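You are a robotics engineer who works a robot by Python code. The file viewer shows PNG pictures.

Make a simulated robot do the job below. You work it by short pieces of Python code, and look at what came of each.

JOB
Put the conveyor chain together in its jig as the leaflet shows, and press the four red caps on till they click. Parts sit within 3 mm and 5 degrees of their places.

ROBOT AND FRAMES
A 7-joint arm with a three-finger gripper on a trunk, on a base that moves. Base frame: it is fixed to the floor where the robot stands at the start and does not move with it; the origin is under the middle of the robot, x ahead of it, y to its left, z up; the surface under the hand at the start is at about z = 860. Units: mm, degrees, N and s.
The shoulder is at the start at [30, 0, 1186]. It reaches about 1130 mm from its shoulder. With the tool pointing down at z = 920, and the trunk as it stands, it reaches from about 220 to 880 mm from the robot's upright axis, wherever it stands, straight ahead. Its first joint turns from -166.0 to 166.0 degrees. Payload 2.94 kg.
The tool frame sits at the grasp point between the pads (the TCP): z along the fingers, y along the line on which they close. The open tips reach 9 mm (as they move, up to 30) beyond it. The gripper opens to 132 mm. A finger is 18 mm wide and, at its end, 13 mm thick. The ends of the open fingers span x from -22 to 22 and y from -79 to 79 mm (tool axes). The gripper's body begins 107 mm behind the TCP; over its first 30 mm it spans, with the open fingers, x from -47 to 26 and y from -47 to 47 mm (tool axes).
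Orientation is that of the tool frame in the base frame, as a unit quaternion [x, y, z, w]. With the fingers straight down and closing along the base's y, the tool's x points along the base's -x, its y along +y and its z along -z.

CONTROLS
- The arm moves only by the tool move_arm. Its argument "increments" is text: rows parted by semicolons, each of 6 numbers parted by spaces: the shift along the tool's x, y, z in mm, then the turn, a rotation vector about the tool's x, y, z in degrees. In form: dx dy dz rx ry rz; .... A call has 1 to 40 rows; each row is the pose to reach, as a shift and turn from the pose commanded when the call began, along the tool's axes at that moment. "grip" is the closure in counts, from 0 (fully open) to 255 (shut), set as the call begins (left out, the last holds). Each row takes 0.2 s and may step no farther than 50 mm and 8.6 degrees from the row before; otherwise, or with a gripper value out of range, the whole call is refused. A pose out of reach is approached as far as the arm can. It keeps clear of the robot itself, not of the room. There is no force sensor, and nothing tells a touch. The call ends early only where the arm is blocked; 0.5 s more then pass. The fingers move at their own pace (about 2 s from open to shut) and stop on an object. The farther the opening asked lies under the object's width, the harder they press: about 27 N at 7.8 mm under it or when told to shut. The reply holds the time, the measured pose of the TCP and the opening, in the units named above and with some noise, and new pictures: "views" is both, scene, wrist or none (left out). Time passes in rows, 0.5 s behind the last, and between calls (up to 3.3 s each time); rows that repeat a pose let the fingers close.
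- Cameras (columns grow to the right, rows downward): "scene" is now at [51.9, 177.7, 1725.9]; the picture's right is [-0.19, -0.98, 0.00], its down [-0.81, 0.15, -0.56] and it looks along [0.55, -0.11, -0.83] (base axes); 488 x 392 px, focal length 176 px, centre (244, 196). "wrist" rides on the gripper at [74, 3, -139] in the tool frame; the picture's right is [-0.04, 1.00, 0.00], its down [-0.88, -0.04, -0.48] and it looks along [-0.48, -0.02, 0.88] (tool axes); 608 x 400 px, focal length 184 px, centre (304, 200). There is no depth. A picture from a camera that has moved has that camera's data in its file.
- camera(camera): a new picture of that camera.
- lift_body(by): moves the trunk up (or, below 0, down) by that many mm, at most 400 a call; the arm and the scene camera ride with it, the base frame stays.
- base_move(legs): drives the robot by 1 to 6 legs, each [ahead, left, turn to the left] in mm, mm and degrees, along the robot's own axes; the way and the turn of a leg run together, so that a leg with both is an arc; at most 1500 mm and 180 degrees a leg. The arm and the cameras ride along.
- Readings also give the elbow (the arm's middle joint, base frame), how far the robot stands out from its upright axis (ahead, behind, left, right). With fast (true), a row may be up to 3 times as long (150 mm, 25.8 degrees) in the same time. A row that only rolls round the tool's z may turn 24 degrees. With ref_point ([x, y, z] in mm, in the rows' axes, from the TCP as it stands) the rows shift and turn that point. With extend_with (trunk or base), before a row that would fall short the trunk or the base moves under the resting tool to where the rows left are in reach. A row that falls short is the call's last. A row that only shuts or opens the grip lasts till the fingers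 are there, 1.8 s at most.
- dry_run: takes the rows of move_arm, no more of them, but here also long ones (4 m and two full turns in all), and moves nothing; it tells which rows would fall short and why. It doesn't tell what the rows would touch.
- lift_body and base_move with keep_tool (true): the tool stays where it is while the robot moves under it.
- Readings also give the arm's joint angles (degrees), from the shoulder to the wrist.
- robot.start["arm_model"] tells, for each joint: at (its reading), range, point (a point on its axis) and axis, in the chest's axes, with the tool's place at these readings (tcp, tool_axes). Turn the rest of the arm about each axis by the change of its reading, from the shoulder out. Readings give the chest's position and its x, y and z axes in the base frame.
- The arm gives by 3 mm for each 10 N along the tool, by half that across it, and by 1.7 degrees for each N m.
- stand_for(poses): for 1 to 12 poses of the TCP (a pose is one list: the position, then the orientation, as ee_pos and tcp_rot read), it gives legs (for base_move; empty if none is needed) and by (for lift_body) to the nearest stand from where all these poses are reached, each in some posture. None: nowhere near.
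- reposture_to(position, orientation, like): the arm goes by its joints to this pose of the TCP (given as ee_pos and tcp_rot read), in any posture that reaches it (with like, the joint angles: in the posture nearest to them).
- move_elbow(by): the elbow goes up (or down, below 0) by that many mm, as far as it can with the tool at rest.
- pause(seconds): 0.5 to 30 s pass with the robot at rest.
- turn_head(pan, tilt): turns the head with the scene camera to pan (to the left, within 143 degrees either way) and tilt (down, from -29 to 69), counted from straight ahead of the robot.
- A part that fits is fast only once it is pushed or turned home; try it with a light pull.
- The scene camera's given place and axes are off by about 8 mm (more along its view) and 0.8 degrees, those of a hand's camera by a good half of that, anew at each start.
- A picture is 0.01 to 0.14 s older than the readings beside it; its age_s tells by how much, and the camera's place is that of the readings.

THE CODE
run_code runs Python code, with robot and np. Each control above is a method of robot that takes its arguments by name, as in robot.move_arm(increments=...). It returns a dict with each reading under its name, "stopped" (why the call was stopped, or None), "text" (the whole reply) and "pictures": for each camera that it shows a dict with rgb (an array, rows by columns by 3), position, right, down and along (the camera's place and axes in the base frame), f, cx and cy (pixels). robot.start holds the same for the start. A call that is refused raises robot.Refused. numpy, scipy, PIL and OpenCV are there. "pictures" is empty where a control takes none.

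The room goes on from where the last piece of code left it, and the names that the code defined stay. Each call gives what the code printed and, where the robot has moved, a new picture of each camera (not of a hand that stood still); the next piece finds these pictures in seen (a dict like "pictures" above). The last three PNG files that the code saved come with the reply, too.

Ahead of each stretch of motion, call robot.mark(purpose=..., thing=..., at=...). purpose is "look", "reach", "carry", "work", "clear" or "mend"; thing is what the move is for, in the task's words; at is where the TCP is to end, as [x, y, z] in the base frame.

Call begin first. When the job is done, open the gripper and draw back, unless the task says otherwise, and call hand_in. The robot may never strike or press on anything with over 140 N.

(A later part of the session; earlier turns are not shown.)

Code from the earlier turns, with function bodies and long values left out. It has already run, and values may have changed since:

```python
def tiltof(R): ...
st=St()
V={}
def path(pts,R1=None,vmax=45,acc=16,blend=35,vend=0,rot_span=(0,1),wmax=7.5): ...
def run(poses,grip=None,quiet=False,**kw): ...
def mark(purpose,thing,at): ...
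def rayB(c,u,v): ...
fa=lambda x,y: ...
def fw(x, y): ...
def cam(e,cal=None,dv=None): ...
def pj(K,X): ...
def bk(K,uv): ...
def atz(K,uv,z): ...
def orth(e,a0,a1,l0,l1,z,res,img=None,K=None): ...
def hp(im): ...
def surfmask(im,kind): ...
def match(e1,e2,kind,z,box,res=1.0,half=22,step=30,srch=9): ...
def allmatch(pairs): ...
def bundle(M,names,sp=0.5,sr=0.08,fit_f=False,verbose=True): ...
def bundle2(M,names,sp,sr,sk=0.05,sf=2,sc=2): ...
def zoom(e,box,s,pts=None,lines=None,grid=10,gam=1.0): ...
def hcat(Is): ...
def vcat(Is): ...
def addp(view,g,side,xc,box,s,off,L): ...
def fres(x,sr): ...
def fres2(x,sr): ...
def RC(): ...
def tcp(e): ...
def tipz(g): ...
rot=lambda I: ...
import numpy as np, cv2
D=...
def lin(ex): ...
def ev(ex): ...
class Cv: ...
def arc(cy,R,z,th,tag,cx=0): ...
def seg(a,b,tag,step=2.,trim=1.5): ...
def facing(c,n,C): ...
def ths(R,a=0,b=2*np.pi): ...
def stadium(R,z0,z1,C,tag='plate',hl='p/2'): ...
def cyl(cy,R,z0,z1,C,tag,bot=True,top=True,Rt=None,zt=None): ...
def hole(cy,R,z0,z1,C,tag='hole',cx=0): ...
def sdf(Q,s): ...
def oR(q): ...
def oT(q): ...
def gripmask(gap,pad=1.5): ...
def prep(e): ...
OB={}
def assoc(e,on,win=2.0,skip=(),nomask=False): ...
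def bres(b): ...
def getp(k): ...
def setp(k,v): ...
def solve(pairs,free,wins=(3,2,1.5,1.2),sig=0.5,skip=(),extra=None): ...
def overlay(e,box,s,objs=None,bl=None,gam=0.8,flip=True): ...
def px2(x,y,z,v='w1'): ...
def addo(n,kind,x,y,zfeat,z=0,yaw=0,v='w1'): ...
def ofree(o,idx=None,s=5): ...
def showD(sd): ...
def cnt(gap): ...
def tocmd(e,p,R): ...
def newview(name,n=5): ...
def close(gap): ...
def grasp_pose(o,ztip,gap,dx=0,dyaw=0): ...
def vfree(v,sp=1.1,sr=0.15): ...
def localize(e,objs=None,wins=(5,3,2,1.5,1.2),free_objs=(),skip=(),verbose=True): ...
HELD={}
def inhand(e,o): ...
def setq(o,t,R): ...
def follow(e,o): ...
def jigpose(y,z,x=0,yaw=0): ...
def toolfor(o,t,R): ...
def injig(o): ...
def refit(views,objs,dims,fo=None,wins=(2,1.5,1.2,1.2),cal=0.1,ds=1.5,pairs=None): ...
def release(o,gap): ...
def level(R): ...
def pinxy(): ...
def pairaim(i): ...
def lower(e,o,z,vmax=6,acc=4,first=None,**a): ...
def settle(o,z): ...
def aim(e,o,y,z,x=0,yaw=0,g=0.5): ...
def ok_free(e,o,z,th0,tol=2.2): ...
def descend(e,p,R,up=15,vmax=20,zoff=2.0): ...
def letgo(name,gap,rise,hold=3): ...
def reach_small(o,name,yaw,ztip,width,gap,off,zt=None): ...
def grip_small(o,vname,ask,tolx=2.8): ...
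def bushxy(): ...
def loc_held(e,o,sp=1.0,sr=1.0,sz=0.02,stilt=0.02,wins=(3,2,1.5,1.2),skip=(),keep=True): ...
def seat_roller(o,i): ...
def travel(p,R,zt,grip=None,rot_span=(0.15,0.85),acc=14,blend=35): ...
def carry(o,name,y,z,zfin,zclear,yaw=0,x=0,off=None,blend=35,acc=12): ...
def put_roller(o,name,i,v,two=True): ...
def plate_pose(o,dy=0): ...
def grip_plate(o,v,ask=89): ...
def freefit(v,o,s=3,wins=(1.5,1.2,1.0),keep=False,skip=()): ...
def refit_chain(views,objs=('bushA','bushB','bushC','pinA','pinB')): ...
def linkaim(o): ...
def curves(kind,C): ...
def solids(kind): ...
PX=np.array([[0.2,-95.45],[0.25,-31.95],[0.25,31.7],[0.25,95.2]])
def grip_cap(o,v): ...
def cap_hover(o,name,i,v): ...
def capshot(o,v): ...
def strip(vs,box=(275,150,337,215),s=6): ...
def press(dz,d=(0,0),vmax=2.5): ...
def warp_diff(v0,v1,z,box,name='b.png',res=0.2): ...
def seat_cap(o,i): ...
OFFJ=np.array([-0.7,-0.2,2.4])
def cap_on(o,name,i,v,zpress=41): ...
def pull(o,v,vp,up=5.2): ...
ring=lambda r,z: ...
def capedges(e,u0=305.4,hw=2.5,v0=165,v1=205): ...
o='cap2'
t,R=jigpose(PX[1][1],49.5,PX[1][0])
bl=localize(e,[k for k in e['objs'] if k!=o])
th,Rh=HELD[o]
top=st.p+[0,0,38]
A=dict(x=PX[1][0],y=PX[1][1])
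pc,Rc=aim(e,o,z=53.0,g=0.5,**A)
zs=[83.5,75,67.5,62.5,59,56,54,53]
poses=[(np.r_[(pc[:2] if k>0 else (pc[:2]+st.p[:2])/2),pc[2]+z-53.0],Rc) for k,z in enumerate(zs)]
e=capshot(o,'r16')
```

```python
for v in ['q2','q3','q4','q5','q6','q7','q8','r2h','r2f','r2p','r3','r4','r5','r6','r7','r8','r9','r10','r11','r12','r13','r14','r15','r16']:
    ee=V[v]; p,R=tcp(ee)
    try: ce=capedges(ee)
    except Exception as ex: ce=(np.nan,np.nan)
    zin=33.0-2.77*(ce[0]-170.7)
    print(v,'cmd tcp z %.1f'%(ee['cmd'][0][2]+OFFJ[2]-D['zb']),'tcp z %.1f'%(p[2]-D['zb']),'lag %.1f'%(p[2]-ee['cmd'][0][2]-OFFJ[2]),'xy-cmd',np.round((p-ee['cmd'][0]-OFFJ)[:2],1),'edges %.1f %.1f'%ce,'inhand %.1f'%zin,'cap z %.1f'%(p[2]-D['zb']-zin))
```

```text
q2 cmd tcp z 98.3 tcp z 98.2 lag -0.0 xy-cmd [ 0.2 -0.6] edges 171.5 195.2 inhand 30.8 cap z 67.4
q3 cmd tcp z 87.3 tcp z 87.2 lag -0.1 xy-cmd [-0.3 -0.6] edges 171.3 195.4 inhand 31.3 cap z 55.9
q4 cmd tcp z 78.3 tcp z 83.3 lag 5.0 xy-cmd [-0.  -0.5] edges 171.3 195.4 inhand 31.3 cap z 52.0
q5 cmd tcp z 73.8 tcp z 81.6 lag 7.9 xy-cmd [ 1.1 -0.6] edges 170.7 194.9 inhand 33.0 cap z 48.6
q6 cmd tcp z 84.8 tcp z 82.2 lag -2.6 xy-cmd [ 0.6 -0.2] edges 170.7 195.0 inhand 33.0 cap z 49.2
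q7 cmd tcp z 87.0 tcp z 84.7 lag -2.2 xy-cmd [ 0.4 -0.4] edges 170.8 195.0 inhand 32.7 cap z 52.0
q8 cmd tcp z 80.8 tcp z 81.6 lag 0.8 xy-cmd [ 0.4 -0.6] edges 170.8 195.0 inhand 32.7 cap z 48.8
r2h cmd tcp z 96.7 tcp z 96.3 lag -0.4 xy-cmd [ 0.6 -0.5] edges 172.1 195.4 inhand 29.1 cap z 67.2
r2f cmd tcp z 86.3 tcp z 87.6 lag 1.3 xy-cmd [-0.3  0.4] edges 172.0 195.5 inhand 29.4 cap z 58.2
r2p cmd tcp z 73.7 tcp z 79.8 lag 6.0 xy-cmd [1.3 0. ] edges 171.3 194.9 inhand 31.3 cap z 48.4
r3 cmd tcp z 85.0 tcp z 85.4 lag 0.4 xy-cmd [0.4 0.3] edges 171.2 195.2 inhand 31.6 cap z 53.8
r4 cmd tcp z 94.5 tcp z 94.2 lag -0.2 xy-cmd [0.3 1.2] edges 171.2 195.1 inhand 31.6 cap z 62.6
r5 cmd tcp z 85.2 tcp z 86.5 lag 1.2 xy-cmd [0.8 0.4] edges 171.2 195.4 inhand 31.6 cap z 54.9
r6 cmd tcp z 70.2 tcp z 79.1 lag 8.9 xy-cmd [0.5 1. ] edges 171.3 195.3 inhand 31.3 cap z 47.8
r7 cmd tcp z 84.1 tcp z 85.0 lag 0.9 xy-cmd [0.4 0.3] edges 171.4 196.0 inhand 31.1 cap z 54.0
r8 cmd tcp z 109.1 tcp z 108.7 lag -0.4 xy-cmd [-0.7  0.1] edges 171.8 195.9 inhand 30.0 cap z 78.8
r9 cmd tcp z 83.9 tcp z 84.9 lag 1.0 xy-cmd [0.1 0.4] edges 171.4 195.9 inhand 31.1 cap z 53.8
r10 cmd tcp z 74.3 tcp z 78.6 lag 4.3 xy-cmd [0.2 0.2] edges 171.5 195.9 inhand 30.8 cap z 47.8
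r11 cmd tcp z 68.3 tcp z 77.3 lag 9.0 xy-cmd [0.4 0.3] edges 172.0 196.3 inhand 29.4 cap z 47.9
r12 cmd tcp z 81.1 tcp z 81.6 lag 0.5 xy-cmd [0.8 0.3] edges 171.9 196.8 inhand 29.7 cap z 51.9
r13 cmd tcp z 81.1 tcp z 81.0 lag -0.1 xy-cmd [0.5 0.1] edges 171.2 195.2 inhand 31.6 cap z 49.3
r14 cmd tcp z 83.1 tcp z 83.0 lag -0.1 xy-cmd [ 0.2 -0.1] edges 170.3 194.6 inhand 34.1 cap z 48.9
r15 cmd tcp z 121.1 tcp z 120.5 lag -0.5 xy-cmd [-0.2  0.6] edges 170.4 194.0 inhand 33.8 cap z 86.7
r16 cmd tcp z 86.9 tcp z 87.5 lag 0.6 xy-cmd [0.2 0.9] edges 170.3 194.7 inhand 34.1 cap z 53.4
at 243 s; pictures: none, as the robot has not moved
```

```python
def capinfo(v):
    ee=V[v]; p,R=tcp(ee); ce=capedges(ee)
    print('  ',v,'tcp z %.2f'%(p[2]-D['zb']),'lag %.1f'%(p[2]-ee['cmd'][0][2]-OFFJ[2]),'xy-cmd',np.round((p-ee['cmd'][0]-OFFJ)[:2],1),'edges %.1f %.1f'%ce,'tilt',tiltof(R))
mark('work','second red cap',st.p+OFFJ+[0,0,-5])
j=injig(o)
press(46.0-e['zc'],(0.6*(PX[1][0]-j[0]),0.6*(PX[1][1]-j[1])),vmax=2.5)
e=capshot(o,'r17'); capinfo('r17')
strip(['r15','r16','r17'],box=(265,140,345,215),s=6)
```

```text
t 243.8 rows 5 meas [ 534.42 -306.46  955.9 ] err [-0.91 -1.14  5.51] yaw 0.12 tilt [ 0.07 -0.25] gap 18.5 stopped None
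r17 tcp [ 534.59 -304.6   955.67] -cmd [-0.74  0.72  5.28] yaw 0.02 (-0.11) tilt [ 0.18 -0.19] dv [ 0.47 -0.73  0.44 -0.01 -0.08  0.04] sd [0.06 0.07 0.06 0.01 0.02 0.01] inl 0.87
  held cap2 in tool [-0.4   0.45 33.8 ] change [-0.15 -0.3   0.  ] [0. 0. 0.] in jig [ -0.13 -31.88  48.88  -0.    -0.02  -0.05] inl 0.75
  commanded cap z 46.0, by the hand 48.9
   r17 tcp z 82.68 lag 2.9 xy-cmd [-0.   0.9] edges 170.3 194.2 tilt [ 0.18 -0.19]
at 244 s; pictures: scene, wrist, a.png
```

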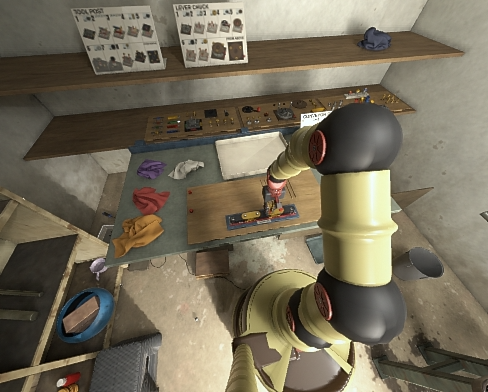

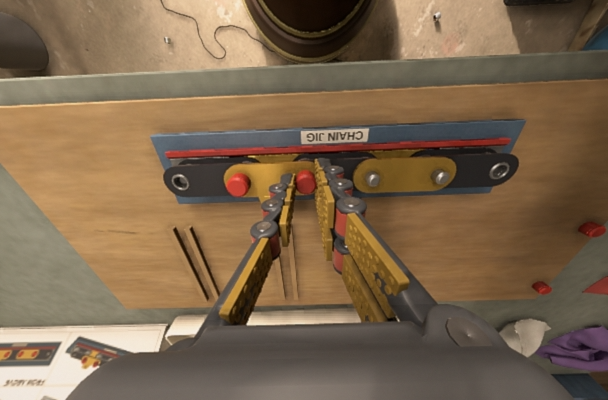

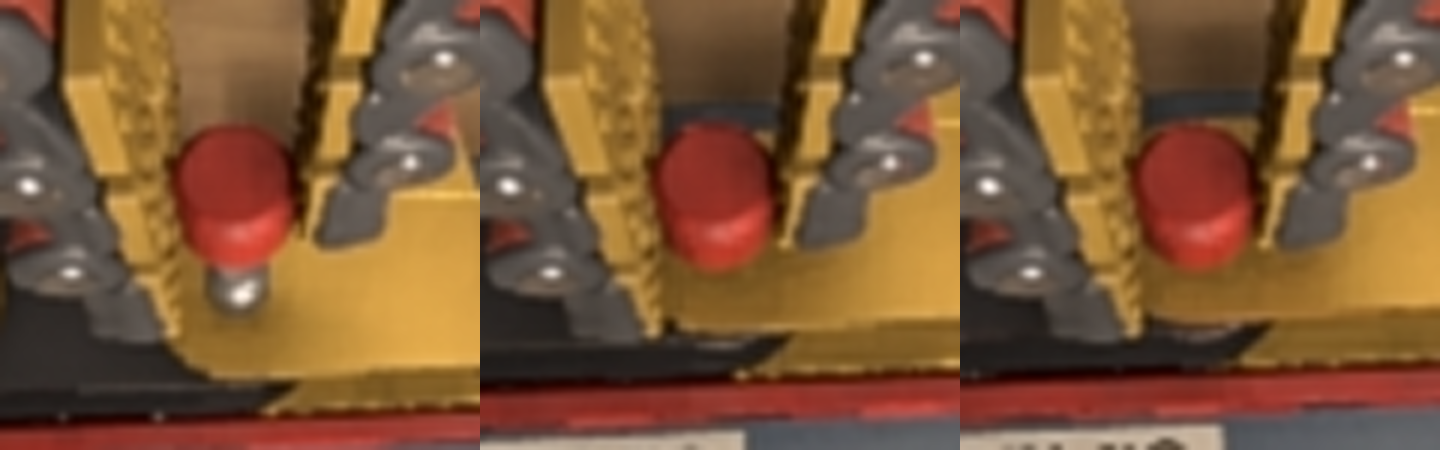

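```python
press(-4.3,(0,0),vmax=2.5)
e=capshot(o,'r18'); capinfo('r18')
strip(['r16','r17','r18'],box=(265,140,345,215),s=6)
```

```text
t 244.5 rows 3 meas [ 534.91 -306.01  953.7 ] err [-0.42 -0.69  7.61] yaw 0.01 tilt [ 0.18 -0.27] gap 18.5 stopped None
r18 tcp [ 534.99 -304.51  954.58] -cmd [-0.34  0.81  8.49] yaw -0.01 (-0.13) tilt [ 0.12 -0.28] dv [-1.09 -0.79 -0.2   0.05  0.02 -0.02] sd [0.06 0.07 0.05 0.01 0.02 0.01] inl 0.86
  held cap2 in tool [-0.45  0.44 33.8 ] change [-0.2  -0.32  0.  ] [0. 0. 0.] in jig [  0.28 -31.85  47.79  -0.03  -0.1    0.  ] inl 0.88
  commanded cap z 41.7, by the hand 47.8
   r18 tcp z 81.59 lag 6.1 xy-cmd [0.4 1. ] edges 170.4 194.0 tilt [ 0.12 -0.28]
at 245 s; pictures: scene, wrist, a.png
```

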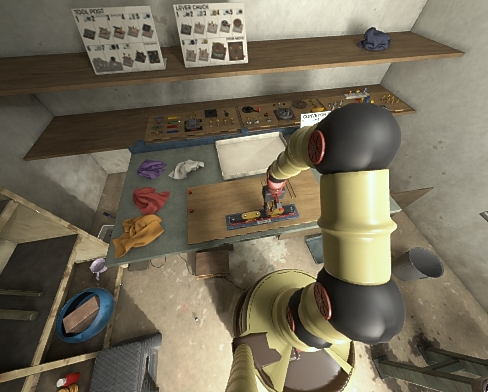

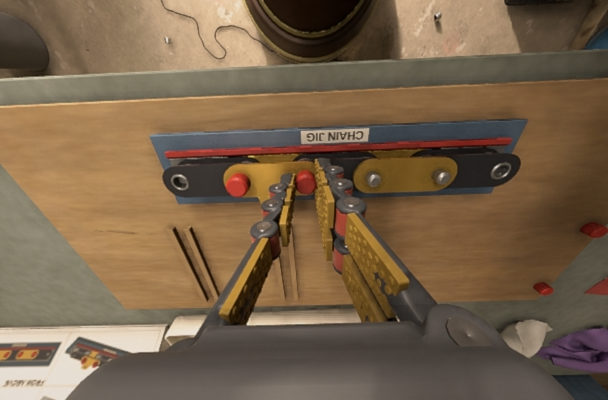

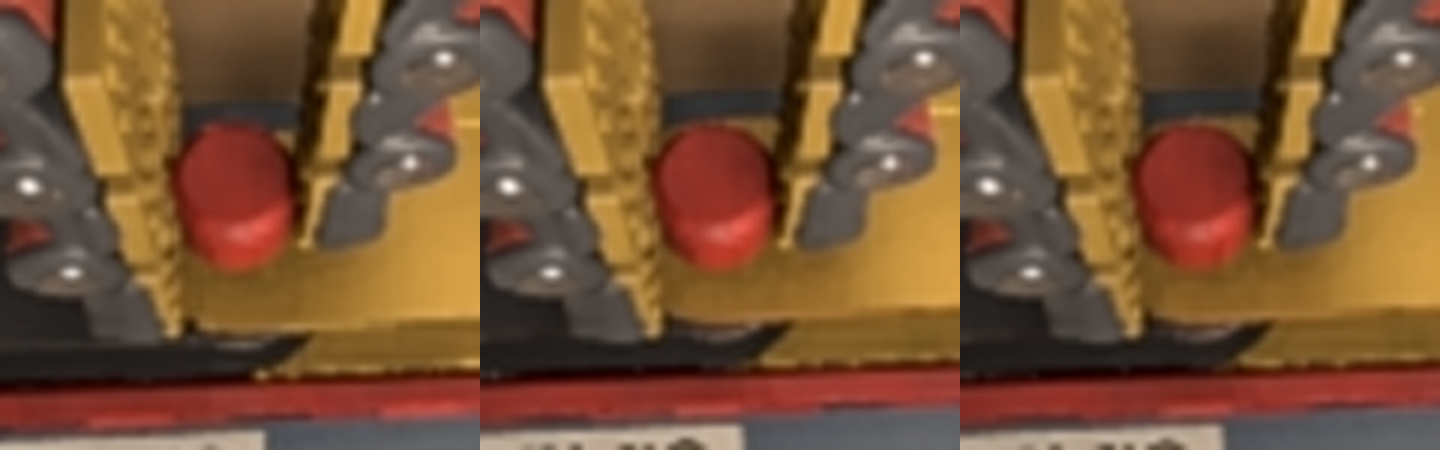

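```python
press(-2.0,(0,0),vmax=2.5)
e=capshot(o,'r19'); capinfo('r19')
strip(['r17','r18','r19'],box=(265,140,345,215),s=6)
```

```text
t 245.2 rows 3 meas [ 534.94 -305.91  953.5 ] err [-0.39 -0.59  9.41] yaw 0.01 tilt [ 0.21 -0.15] gap 18.5 stopped None
r19 tcp [ 535.   -304.48  954.38] -cmd [-0.33  0.84 10.29] yaw -0.04 (-0.17) tilt [ 0.27 -0.25] dv [-0.    0.68  0.52  0.01 -0.05 -0.06] sd [0.06 0.07 0.05 0.01 0.02 0.01] inl 0.86
  held cap2 in tool [-0.44  0.37 33.8 ] change [-0.19 -0.38  0.  ] [0. 0. 0.] in jig [  0.36 -31.87  47.59  -0.06  -0.07  -0.14] inl 0.79
  commanded cap z 39.7, by the hand 47.6
   r19 tcp z 81.39 lag 7.9 xy-cmd [0.4 1. ] edges 170.5 194.1 tilt [ 0.27 -0.25]
at 245 s; pictures: scene, wrist, a.png
```

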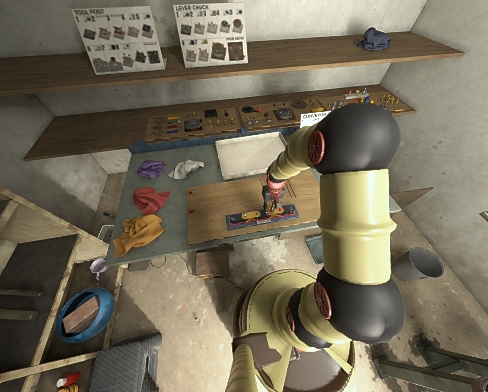

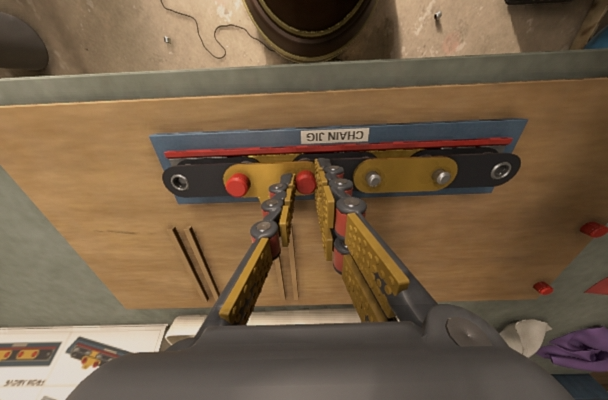

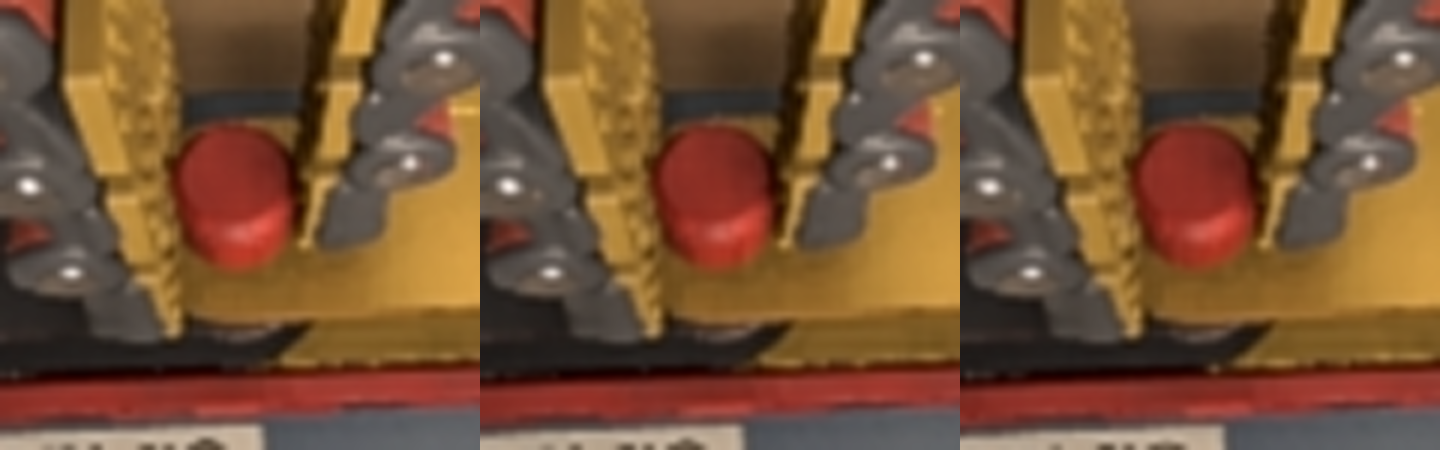

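```python
press(7.8,(0,0),vmax=4)
e=capshot(o,'r20'); capinfo('r20')
strip(['r17','r19','r20'],box=(265,140,345,215),s=6)
```

```text
t 246.2 rows 4 meas [ 535.   -306.04  953.3 ] err [-0.33 -0.72  1.41] yaw 0.01 tilt [ 0.21 -0.15] gap 18.5 stopped None
r20 tcp [ 535.05 -304.54  954.12] -cmd [-0.28  0.78  2.23] yaw -0.04 (-0.17) tilt [ 0.13 -0.21] dv [ 1.   -0.12 -0.25 -0.02 -0.08 -0.04] sd [0.06 0.07 0.05 0.01 0.02 0.01] inl 0.86
  held cap2 in tool [-0.5   0.29 33.8 ] change [-0.25 -0.47  0.  ] [0. 0. 0.] in jig [  0.4  -31.99  47.33  -0.07  -0.03  -0.  ] inl 0.71
  commanded cap z 47.5, by the hand 47.3
   r20 tcp z 81.13 lag -0.2 xy-cmd [0.4 1. ] edges 170.6 194.5 tilt [ 0.13 -0.21]
at 246 s; pictures: scene, wrist, a.png
```

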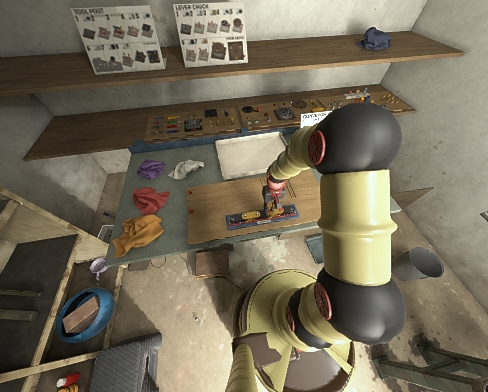

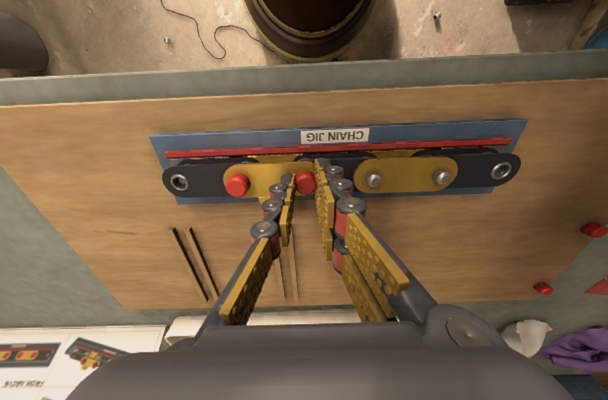

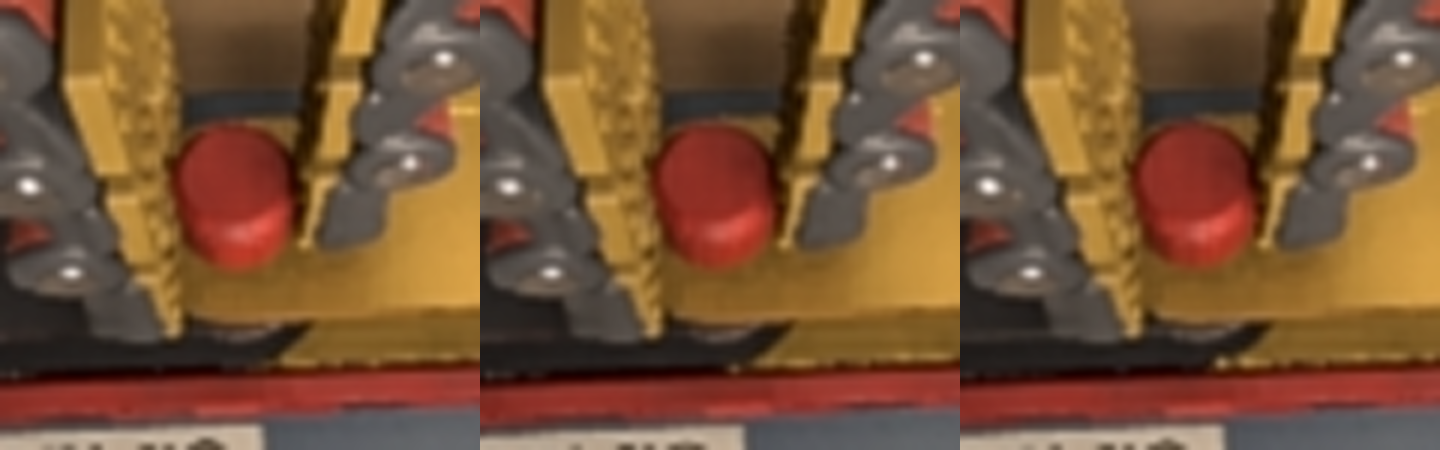

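```python
press(1.5,(0,0),vmax=2)
e=capshot(o,'r21'); capinfo('r21')
strip(['r19','r20','r21'],box=(265,140,345,215),s=6)
```

```text
t 246.7 rows 2 meas [ 534.91 -306.01  953.3 ] err [-0.42 -0.69 -0.09] yaw 0.01 tilt [ 0.21 -0.15] gap 18.5 stopped None
r21 tcp [ 534.97 -304.56  954.17] -cmd [-0.36  0.76  0.78] yaw -0.02 (-0.15) tilt [ 0.19 -0.2 ] dv [ 0.9  -0.13 -0.18 -0.02 -0.09 -0.03] sd [0.06 0.07 0.05 0.01 0.02 0.01] inl 0.87
  held cap2 in tool [-0.5   0.24 33.8 ] change [-0.25 -0.51  0.  ] [0. 0. 0.] in jig [  0.35 -32.05  47.38  -0.04  -0.02  -0.06] inl 0.75
  commanded cap z 49.0, by the hand 47.4
   r21 tcp z 81.18 lag -1.6 xy-cmd [0.3 1. ] edges 170.6 194.3 tilt [ 0.19 -0.2 ]
at 247 s; pictures: scene, wrist, a.png
```

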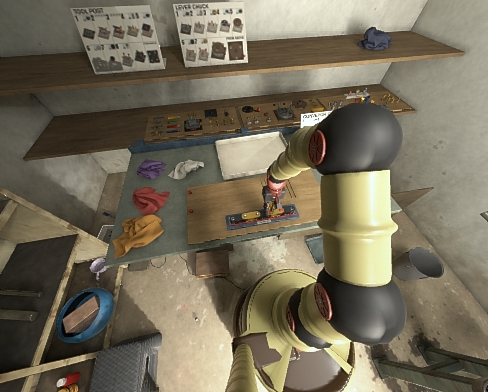

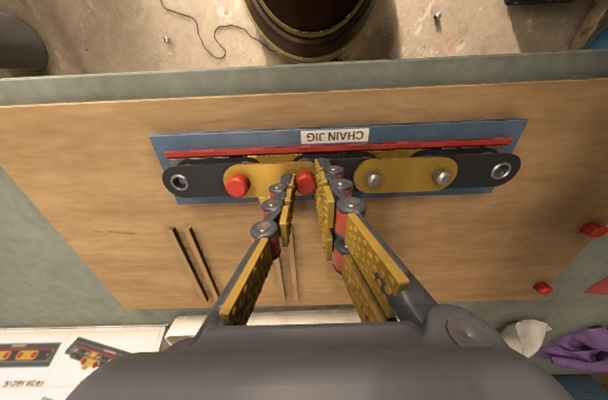

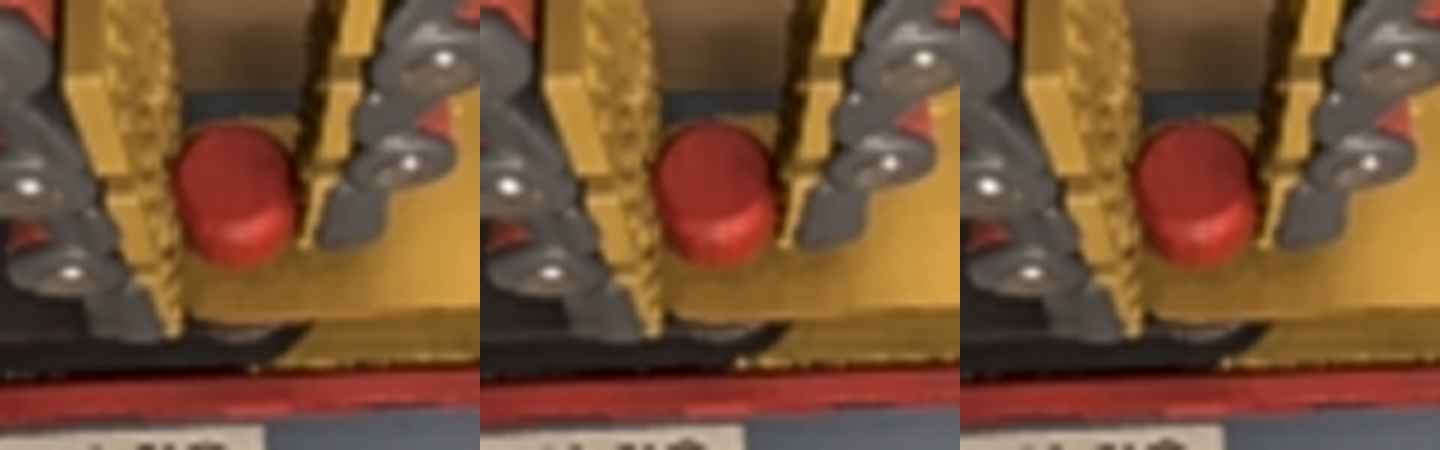

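```python
run([(st.p+[0,0,0.7],st.R)])
e=capshot(o,'r22'); capinfo('r22')
strip(['r20','r21','r22'],box=(265,140,345,215),s=6)
```

```text
t 247.2 rows 1 meas [ 534.67 -306.35  953.8 ] err [-0.66 -1.03 -0.29] yaw 0.12 tilt [ 0.09 -0.13] gap 18.5 stopped None
r22 tcp [ 534.73 -304.78  954.54] -cmd [-0.6   0.55  0.45] yaw 0.02 (-0.11) tilt [ 0.15 -0.11] dv [-0.15  0.69  0.25  0.09 -0.11 -0.01] sd [0.06 0.07 0.05 0.01 0.02 0.01] inl 0.86
  held cap2 in tool [-0.49  0.31 33.8 ] change [-0.24 -0.45  0.  ] [ 0.  0. -0.] in jig [  0.09 -32.15  47.75  -0.     0.07  -0.03] inl 0.67
  commanded cap z 49.7, by the hand 47.8
   r22 tcp z 81.55 lag -1.9 xy-cmd [0.1 0.7] edges 170.6 194.5 tilt [ 0.15 -0.11]
at 247 s; pictures: scene, wrist, a.png
```

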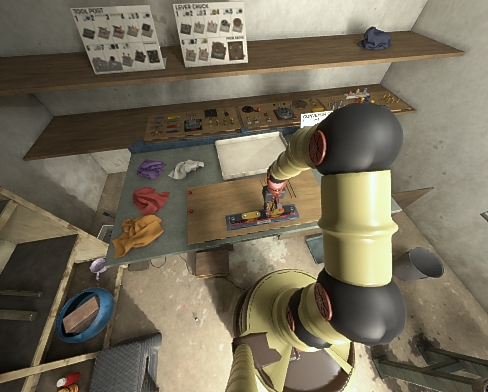

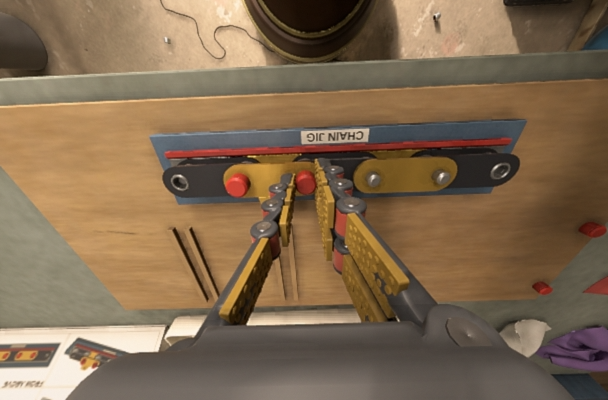

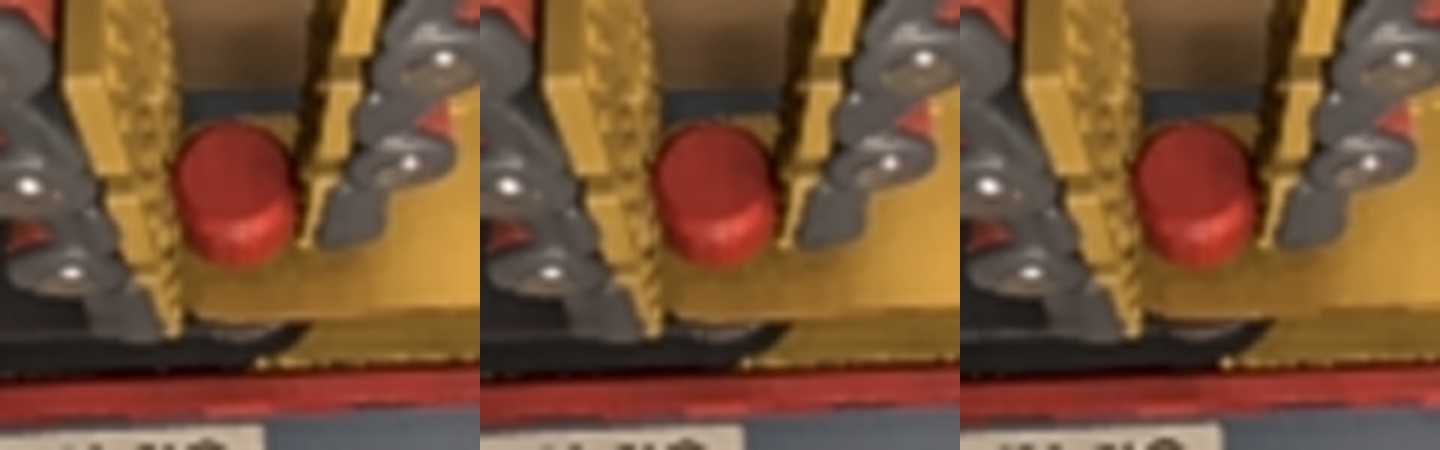

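```python
run([(st.p+[0,0,-1.5],st.R),(st.p+[0,0,-3.0],st.R)])
seat_cap('cap2',1)
letgo('second red cap',36,18)
e=newview('s0'); bl=localize(e,free_objs=['cap3','cap4']); print(OB['cap3'],OB['cap4'])
zoom(e,(200,135,480,215),5,grid=0).rotate(180).save('b.png')
reach_small('cap3','third red cap',0,4,18.5,36,np.array([-1.2,0.7,2.3]),zt=D['zb']+104)
e=newview('s1'); bl=localize(e,free_objs=['cap3']); print(inhand(e,'cap3')[0])
overlay(e,(260,145,350,215),10,bl=bl).save('a.png')
```

```text
t 247.8 rows 2 meas [ 534.65 -306.12  953.3 ] err [-0.68 -0.8   2.21] yaw 0.01 tilt [ 0.23 -0.04] gap 18.5 stopped None
t 250.1 rows 6 meas [ 534.91 -306.01  970.9 ] err [-0.42 -0.69  1.81] yaw 0.01 tilt [-0.36 -0.05] gap 36.1 stopped None
s0 tcp [ 535.22 -304.9   972.49] -cmd [-0.11  0.42  3.41] yaw -0.01 (-0.14) tilt [-0.29 -0.14] dv [-0.49 -0.65  0.35 -0.07  0.01  0.05] sd [0.07 0.07 0.06 0.01 0.02 0.01] inl 0.85
['cap', array([644.68, 103.05,   0.  ,   0.  ,   0.  ,   0.  ])] ['cap', array([774.88, 108.15,   0.  ,   0.  ,   0.  ,   0.  ])]
t 254.0 rows 16 meas [642.68 100.17 905.8 ] err [-2.6  -2.18  2.16] yaw 0.12 tilt [0. 0.] gap 36.1 stopped None
s1 tcp [643.04 100.27 907.1 ] -cmd [-2.24 -2.07  3.46] yaw 0.10 (0.10) tilt [-0.11  0.16] dv [ 0.21 -0.15  0.74  0.04  0.09  0.08] sd [0.2  0.16 0.16 0.04 0.04 0.03] inl 0.89
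[-1.35  0.78 34.12]
at 254 s; pictures: scene, wrist, b.png, a.png
```

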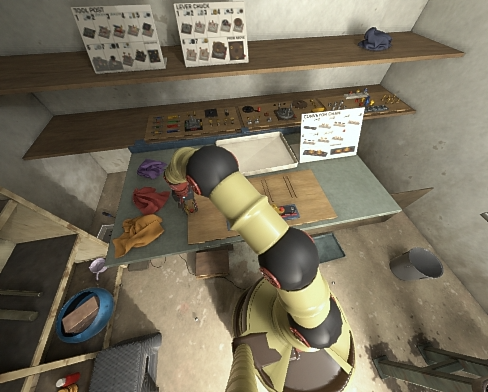

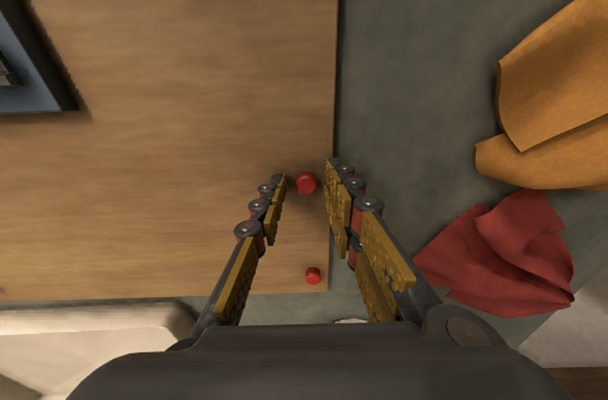

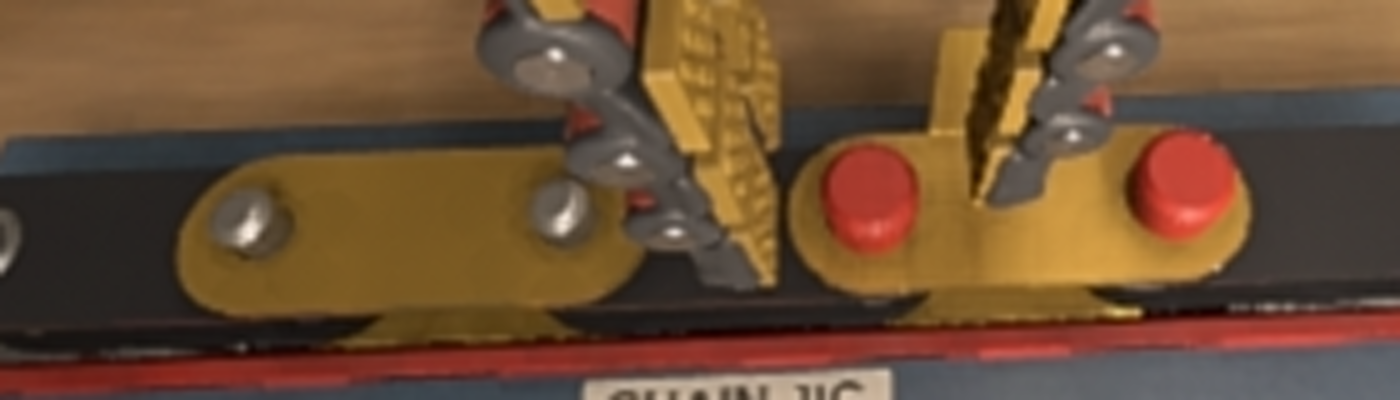

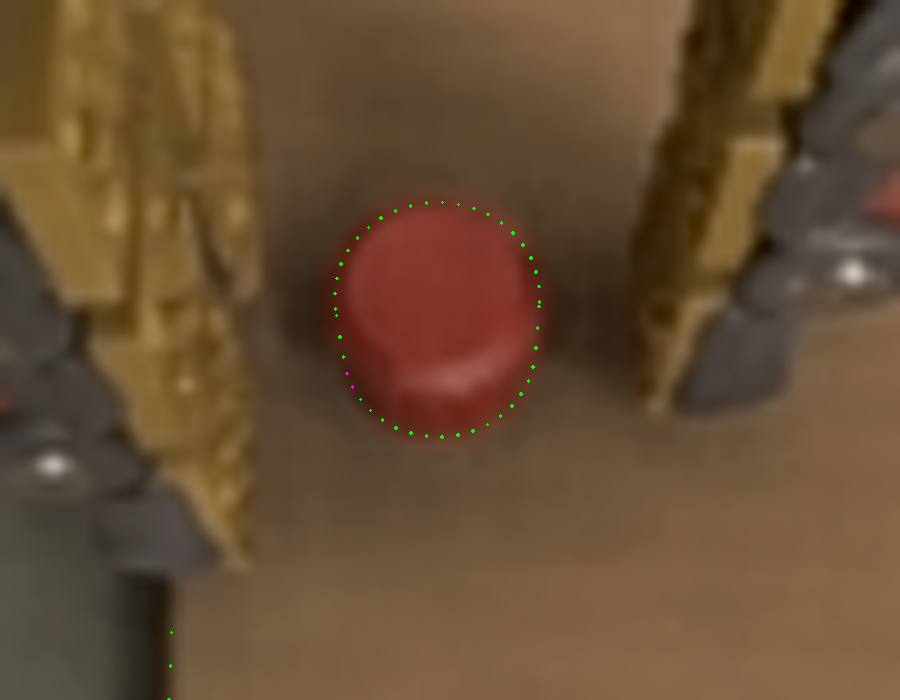

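```python
o='cap3'
ok=grip_cap(o,'s2'); print(ok)
if ok:
    capinfo('s2g')
    e=cap_hover(o,'third red cap',2,'s3'); capinfo('s3')
```

```text
s2 tcp [643.01 100.24 907.27] -cmd [-2.27 -2.1   3.63] yaw 0.11 (0.11) tilt [-0.15  0.17] dv [ 0.28 -0.22  0.96  0.05  0.13  0.09] sd [0.2  0.16 0.16 0.04 0.04 0.03] inl 0.89
  before closing [-1.44  0.77 34.29]
t 254.9 rows 1 meas [642.75 100.36 905.7 ] err [-2.53 -1.99  2.06] yaw 0.12 tilt [-0.13 -0.09] gap 19.1 stopped None
s2g tcp [641.85 100.77 907.78] -cmd [-3.43 -1.58  4.14] yaw 0.44 (0.44) tilt [-0.12  0.35] dv [-1.08 -0.87  1.44  0.28  0.04  0.42] sd [0.24 0.18 0.18 0.05 0.04 0.05] inl 0.84
  held [-1.68  0.32 34.8 ]
True
   s2g tcp z 34.80 lag 1.7 xy-cmd [-2.7 -1.4] edges 171.5 194.6 tilt [-0.12  0.35]
t 258.3 rows 15 meas [ 532.55 -241.5   970.1 ] err [-1.74 -0.67  0.72] yaw 0.59 tilt [0. 0.] gap 19.1 stopped None
s3 tcp [ 532.7  -240.38  971.3 ] -cmd [-1.59  0.44  1.92] yaw 0.52 (-0.11) tilt [ 0.07 -0.01] dv [ 0.72 -0.14  0.81  0.03  0.02 -0.  ] sd [0.07 0.07 0.06 0.01 0.02 0.01] inl 0.83
  held cap3 in tool [-1.57  0.35 34.8 ] change [ 0.12  0.03 -0.  ] [0. 0. 0.] in jig [-0.71 32.36 63.52 -0.11 -0.36 -0.19] inl 0.88
   s3 tcp z 98.32 lag -0.5 xy-cmd [-0.9  0.6] edges 171.1 194.8 tilt [ 0.07 -0.01]
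at 258 s; pictures: scene, wrist, a.png
```

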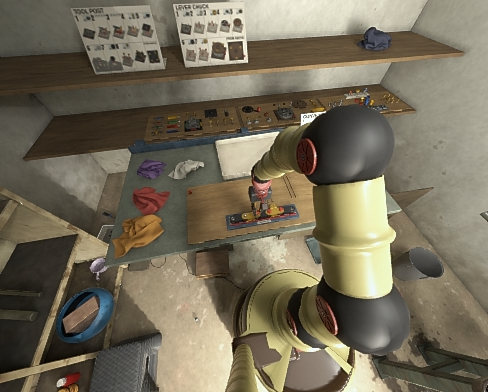

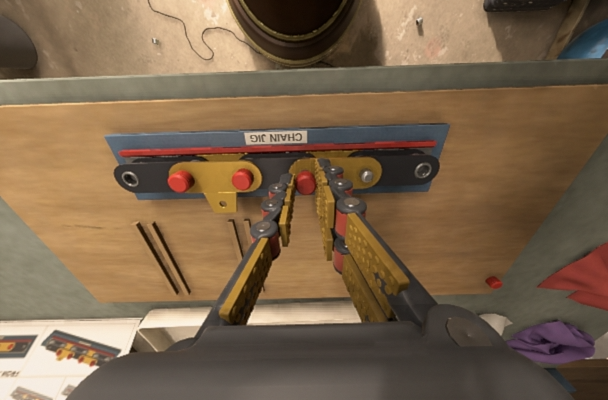

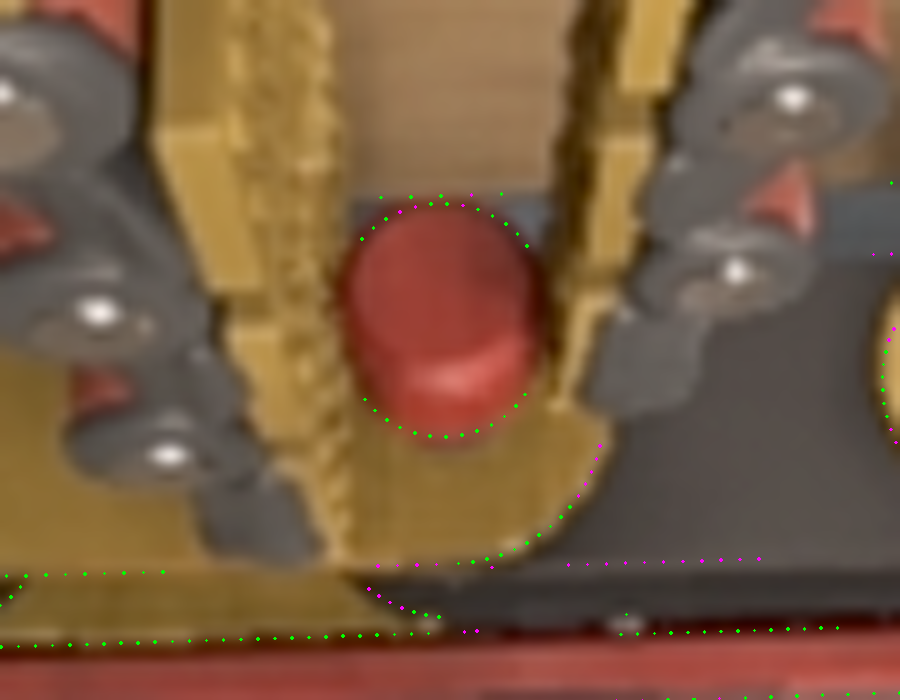

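```python
th,Rh=HELD[o]; HELD[o]=(np.array([th[0]+0.45,th[1],33.7]),Rh)
bl=loc_held(e,o,wins=(1.5,1.2))
A=dict(x=PX[2][0],y=PX[2][1])
lower(e,o,53.5,vmax=3,acc=2,first=2,g=0.7,**A)
e=capshot(o,'s4'); capinfo('s4')
strip(['s3','s4'],box=(265,140,345,215),s=6)
```

```text
s3 tcp [ 532.7  -240.38  971.3 ] -cmd [-1.59  0.44  1.92] yaw 0.52 (-0.11) tilt [ 0.07 -0.01] dv [ 0.71 -0.14  0.8   0.03  0.02 -0.  ] sd [0.07 0.07 0.06 0.01 0.02 0.01] inl 0.83
  held cap3 in tool [-1.11  0.35 33.7 ] change [ 0.    0.01 -0.  ] [0. 0. 0.] in jig [-1.17 32.37 64.62 -0.11 -0.36 -0.2 ] inl 0.92
t 260.1 rows 6 meas [ 533.96 -242.88  959.5 ] err [-1.48 -1.58  1.64] yaw 0.59 tilt [0. 0.] gap 19.1 stopped None
s4 tcp [ 534.21 -241.13  960.27] -cmd [-1.23  0.17  2.42] yaw 0.52 (-0.19) tilt [0.03 0.03] dv [ 0.1   0.47 -0.16 -0.06 -0.04  0.01] sd [0.06 0.07 0.06 0.01 0.02 0.01] inl 0.84
  held cap3 in tool [-1.15  0.4  33.7 ] change [-0.04  0.05 -0.  ] [-0.  0.  0.] in jig [ 0.36 31.69 53.59 -0.11 -0.31 -0.16] inl 1.00
  commanded cap z 53.6, by the hand 53.6
   s4 tcp z 87.29 lag 0.0 xy-cmd [-0.5  0.4] edges 171.3 194.8 tilt [0.03 0.03]
at 260 s; pictures: scene, wrist, a.png
```

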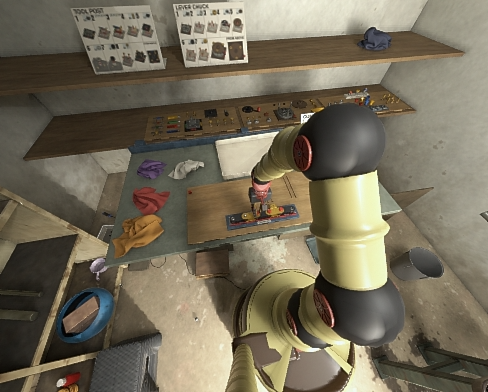

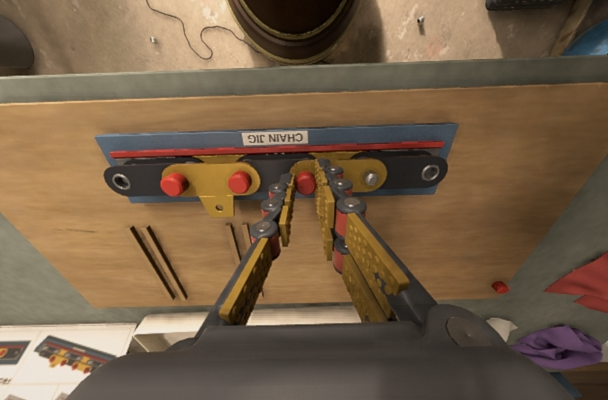

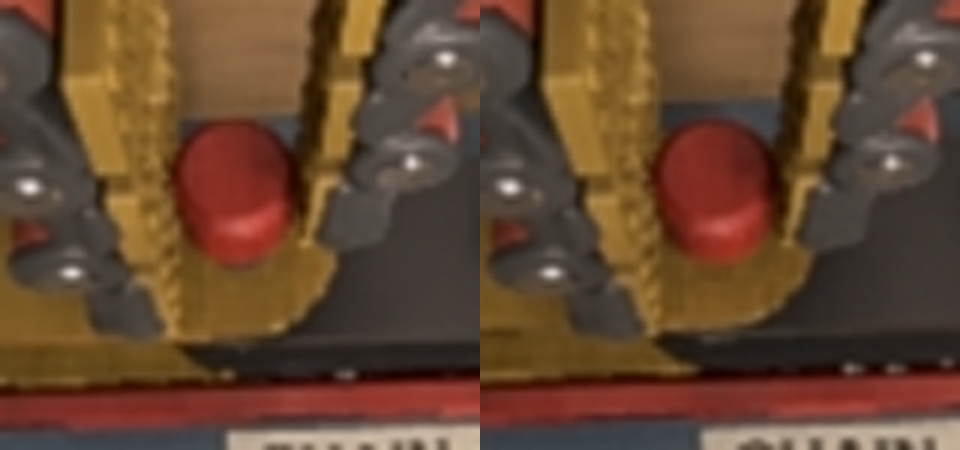

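```python
mark('work','third red cap',st.p+OFFJ+[0,0,-5.3])
j=injig(o)
press(40.3-e['zc'],(0.5*(PX[2][0]-j[0]),0.5*(PX[2][1]-j[1])),vmax=2.5)
e=capshot(o,'s5'); capinfo('s5')
strip(['s3','s4','s5'],box=(265,140,345,215),s=6)
```

```text
t 261.7 rows 7 meas [ 532.47 -242.    954.2 ] err [-2.94 -0.74  9.61] yaw 0.59 tilt [ 0.11 -0.02] gap 19.1 stopped None
s5 tcp [ 534.18 -241.09  954.82] -cmd [-1.23  0.17 10.24] yaw 0.59 (-0.12) tilt [ 0.25 -0.05] dv [ 0.5   0.38  0.99 -0.04  0.03  0.05] sd [0.06 0.07 0.06 0.01 0.02 0.01] inl 0.83
  held cap3 in tool [-1.18  0.37 33.7 ] change [-0.06  0.01 -0.  ] [0. 0. 0.] in jig [ 0.48 31.64 48.14 -0.04 -0.4  -0.38] inl 0.92
  commanded cap z 40.3, by the hand 48.1
   s5 tcp z 81.84 lag 7.8 xy-cmd [-0.5  0.4] edges 171.3 194.8 tilt [ 0.25 -0.05]
at 262 s; pictures: scene, wrist, a.png
```

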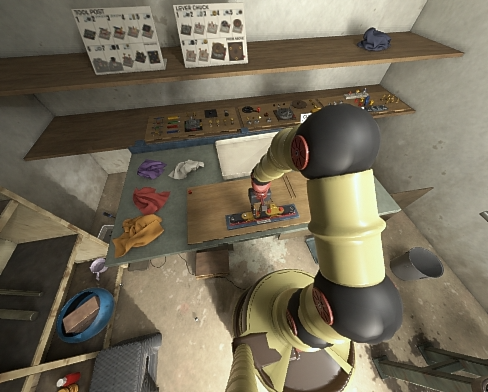

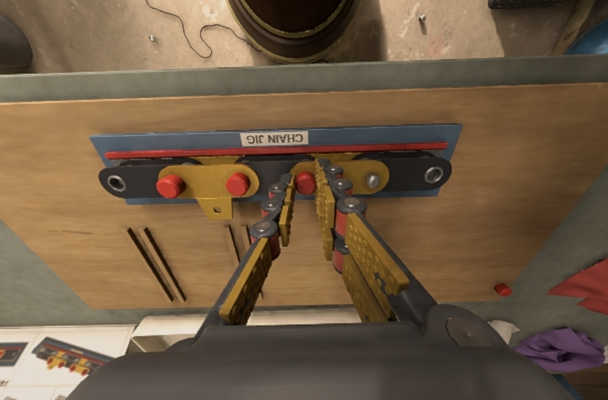

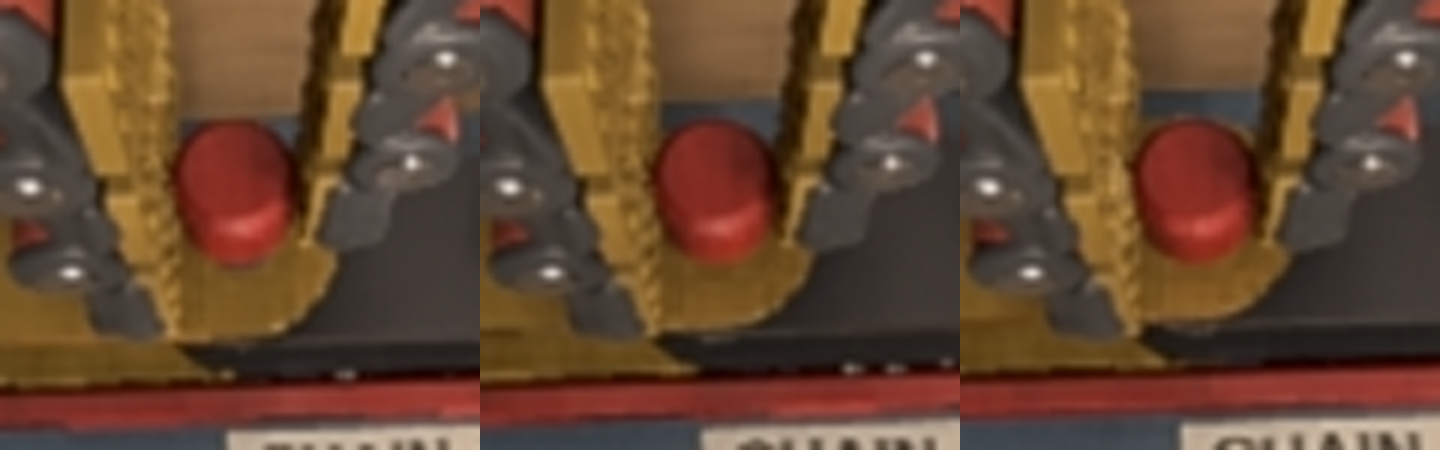

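```python
mark('work','third red cap',st.p+OFFJ+[0,0,7.8])
run([(st.p+[0,0,z],st.R) for z in (2.5,6,8.3,9.4,9.8)])
e=capshot(o,'s6'); capinfo('s6')
warp_diff('s5','s6',48.4,(500,590,-272.4-130,-272.4+190))
```

```text
t 262.8 rows 5 meas [ 532.6  -241.94  954.2 ] err [-2.81 -0.68 -0.19] yaw 0.59 tilt [-0.02 -0.11] gap 19.1 stopped None
s6 tcp [ 534.28 -241.01  954.78] -cmd [-1.13  0.26  0.4 ] yaw 0.56 (-0.14) tilt [ 0.17 -0.07] dv [ 0.61  0.31  0.86 -0.04  0.03  0.06] sd [0.06 0.07 0.06 0.01 0.02 0.01] inl 0.82
  held cap3 in tool [-1.21  0.45 33.7 ] change [-0.09  0.1  -0.  ] [0. 0. 0.] in jig [ 0.56 31.8  48.1  -0.07 -0.42 -0.29] inl 0.96
  commanded cap z 50.1, by the hand 48.1
   s6 tcp z 81.80 lag -2.0 xy-cmd [-0.4  0.5] edges 171.2 194.8 tilt [ 0.17 -0.07]
at 263 s; pictures: scene, wrist, b.png
```

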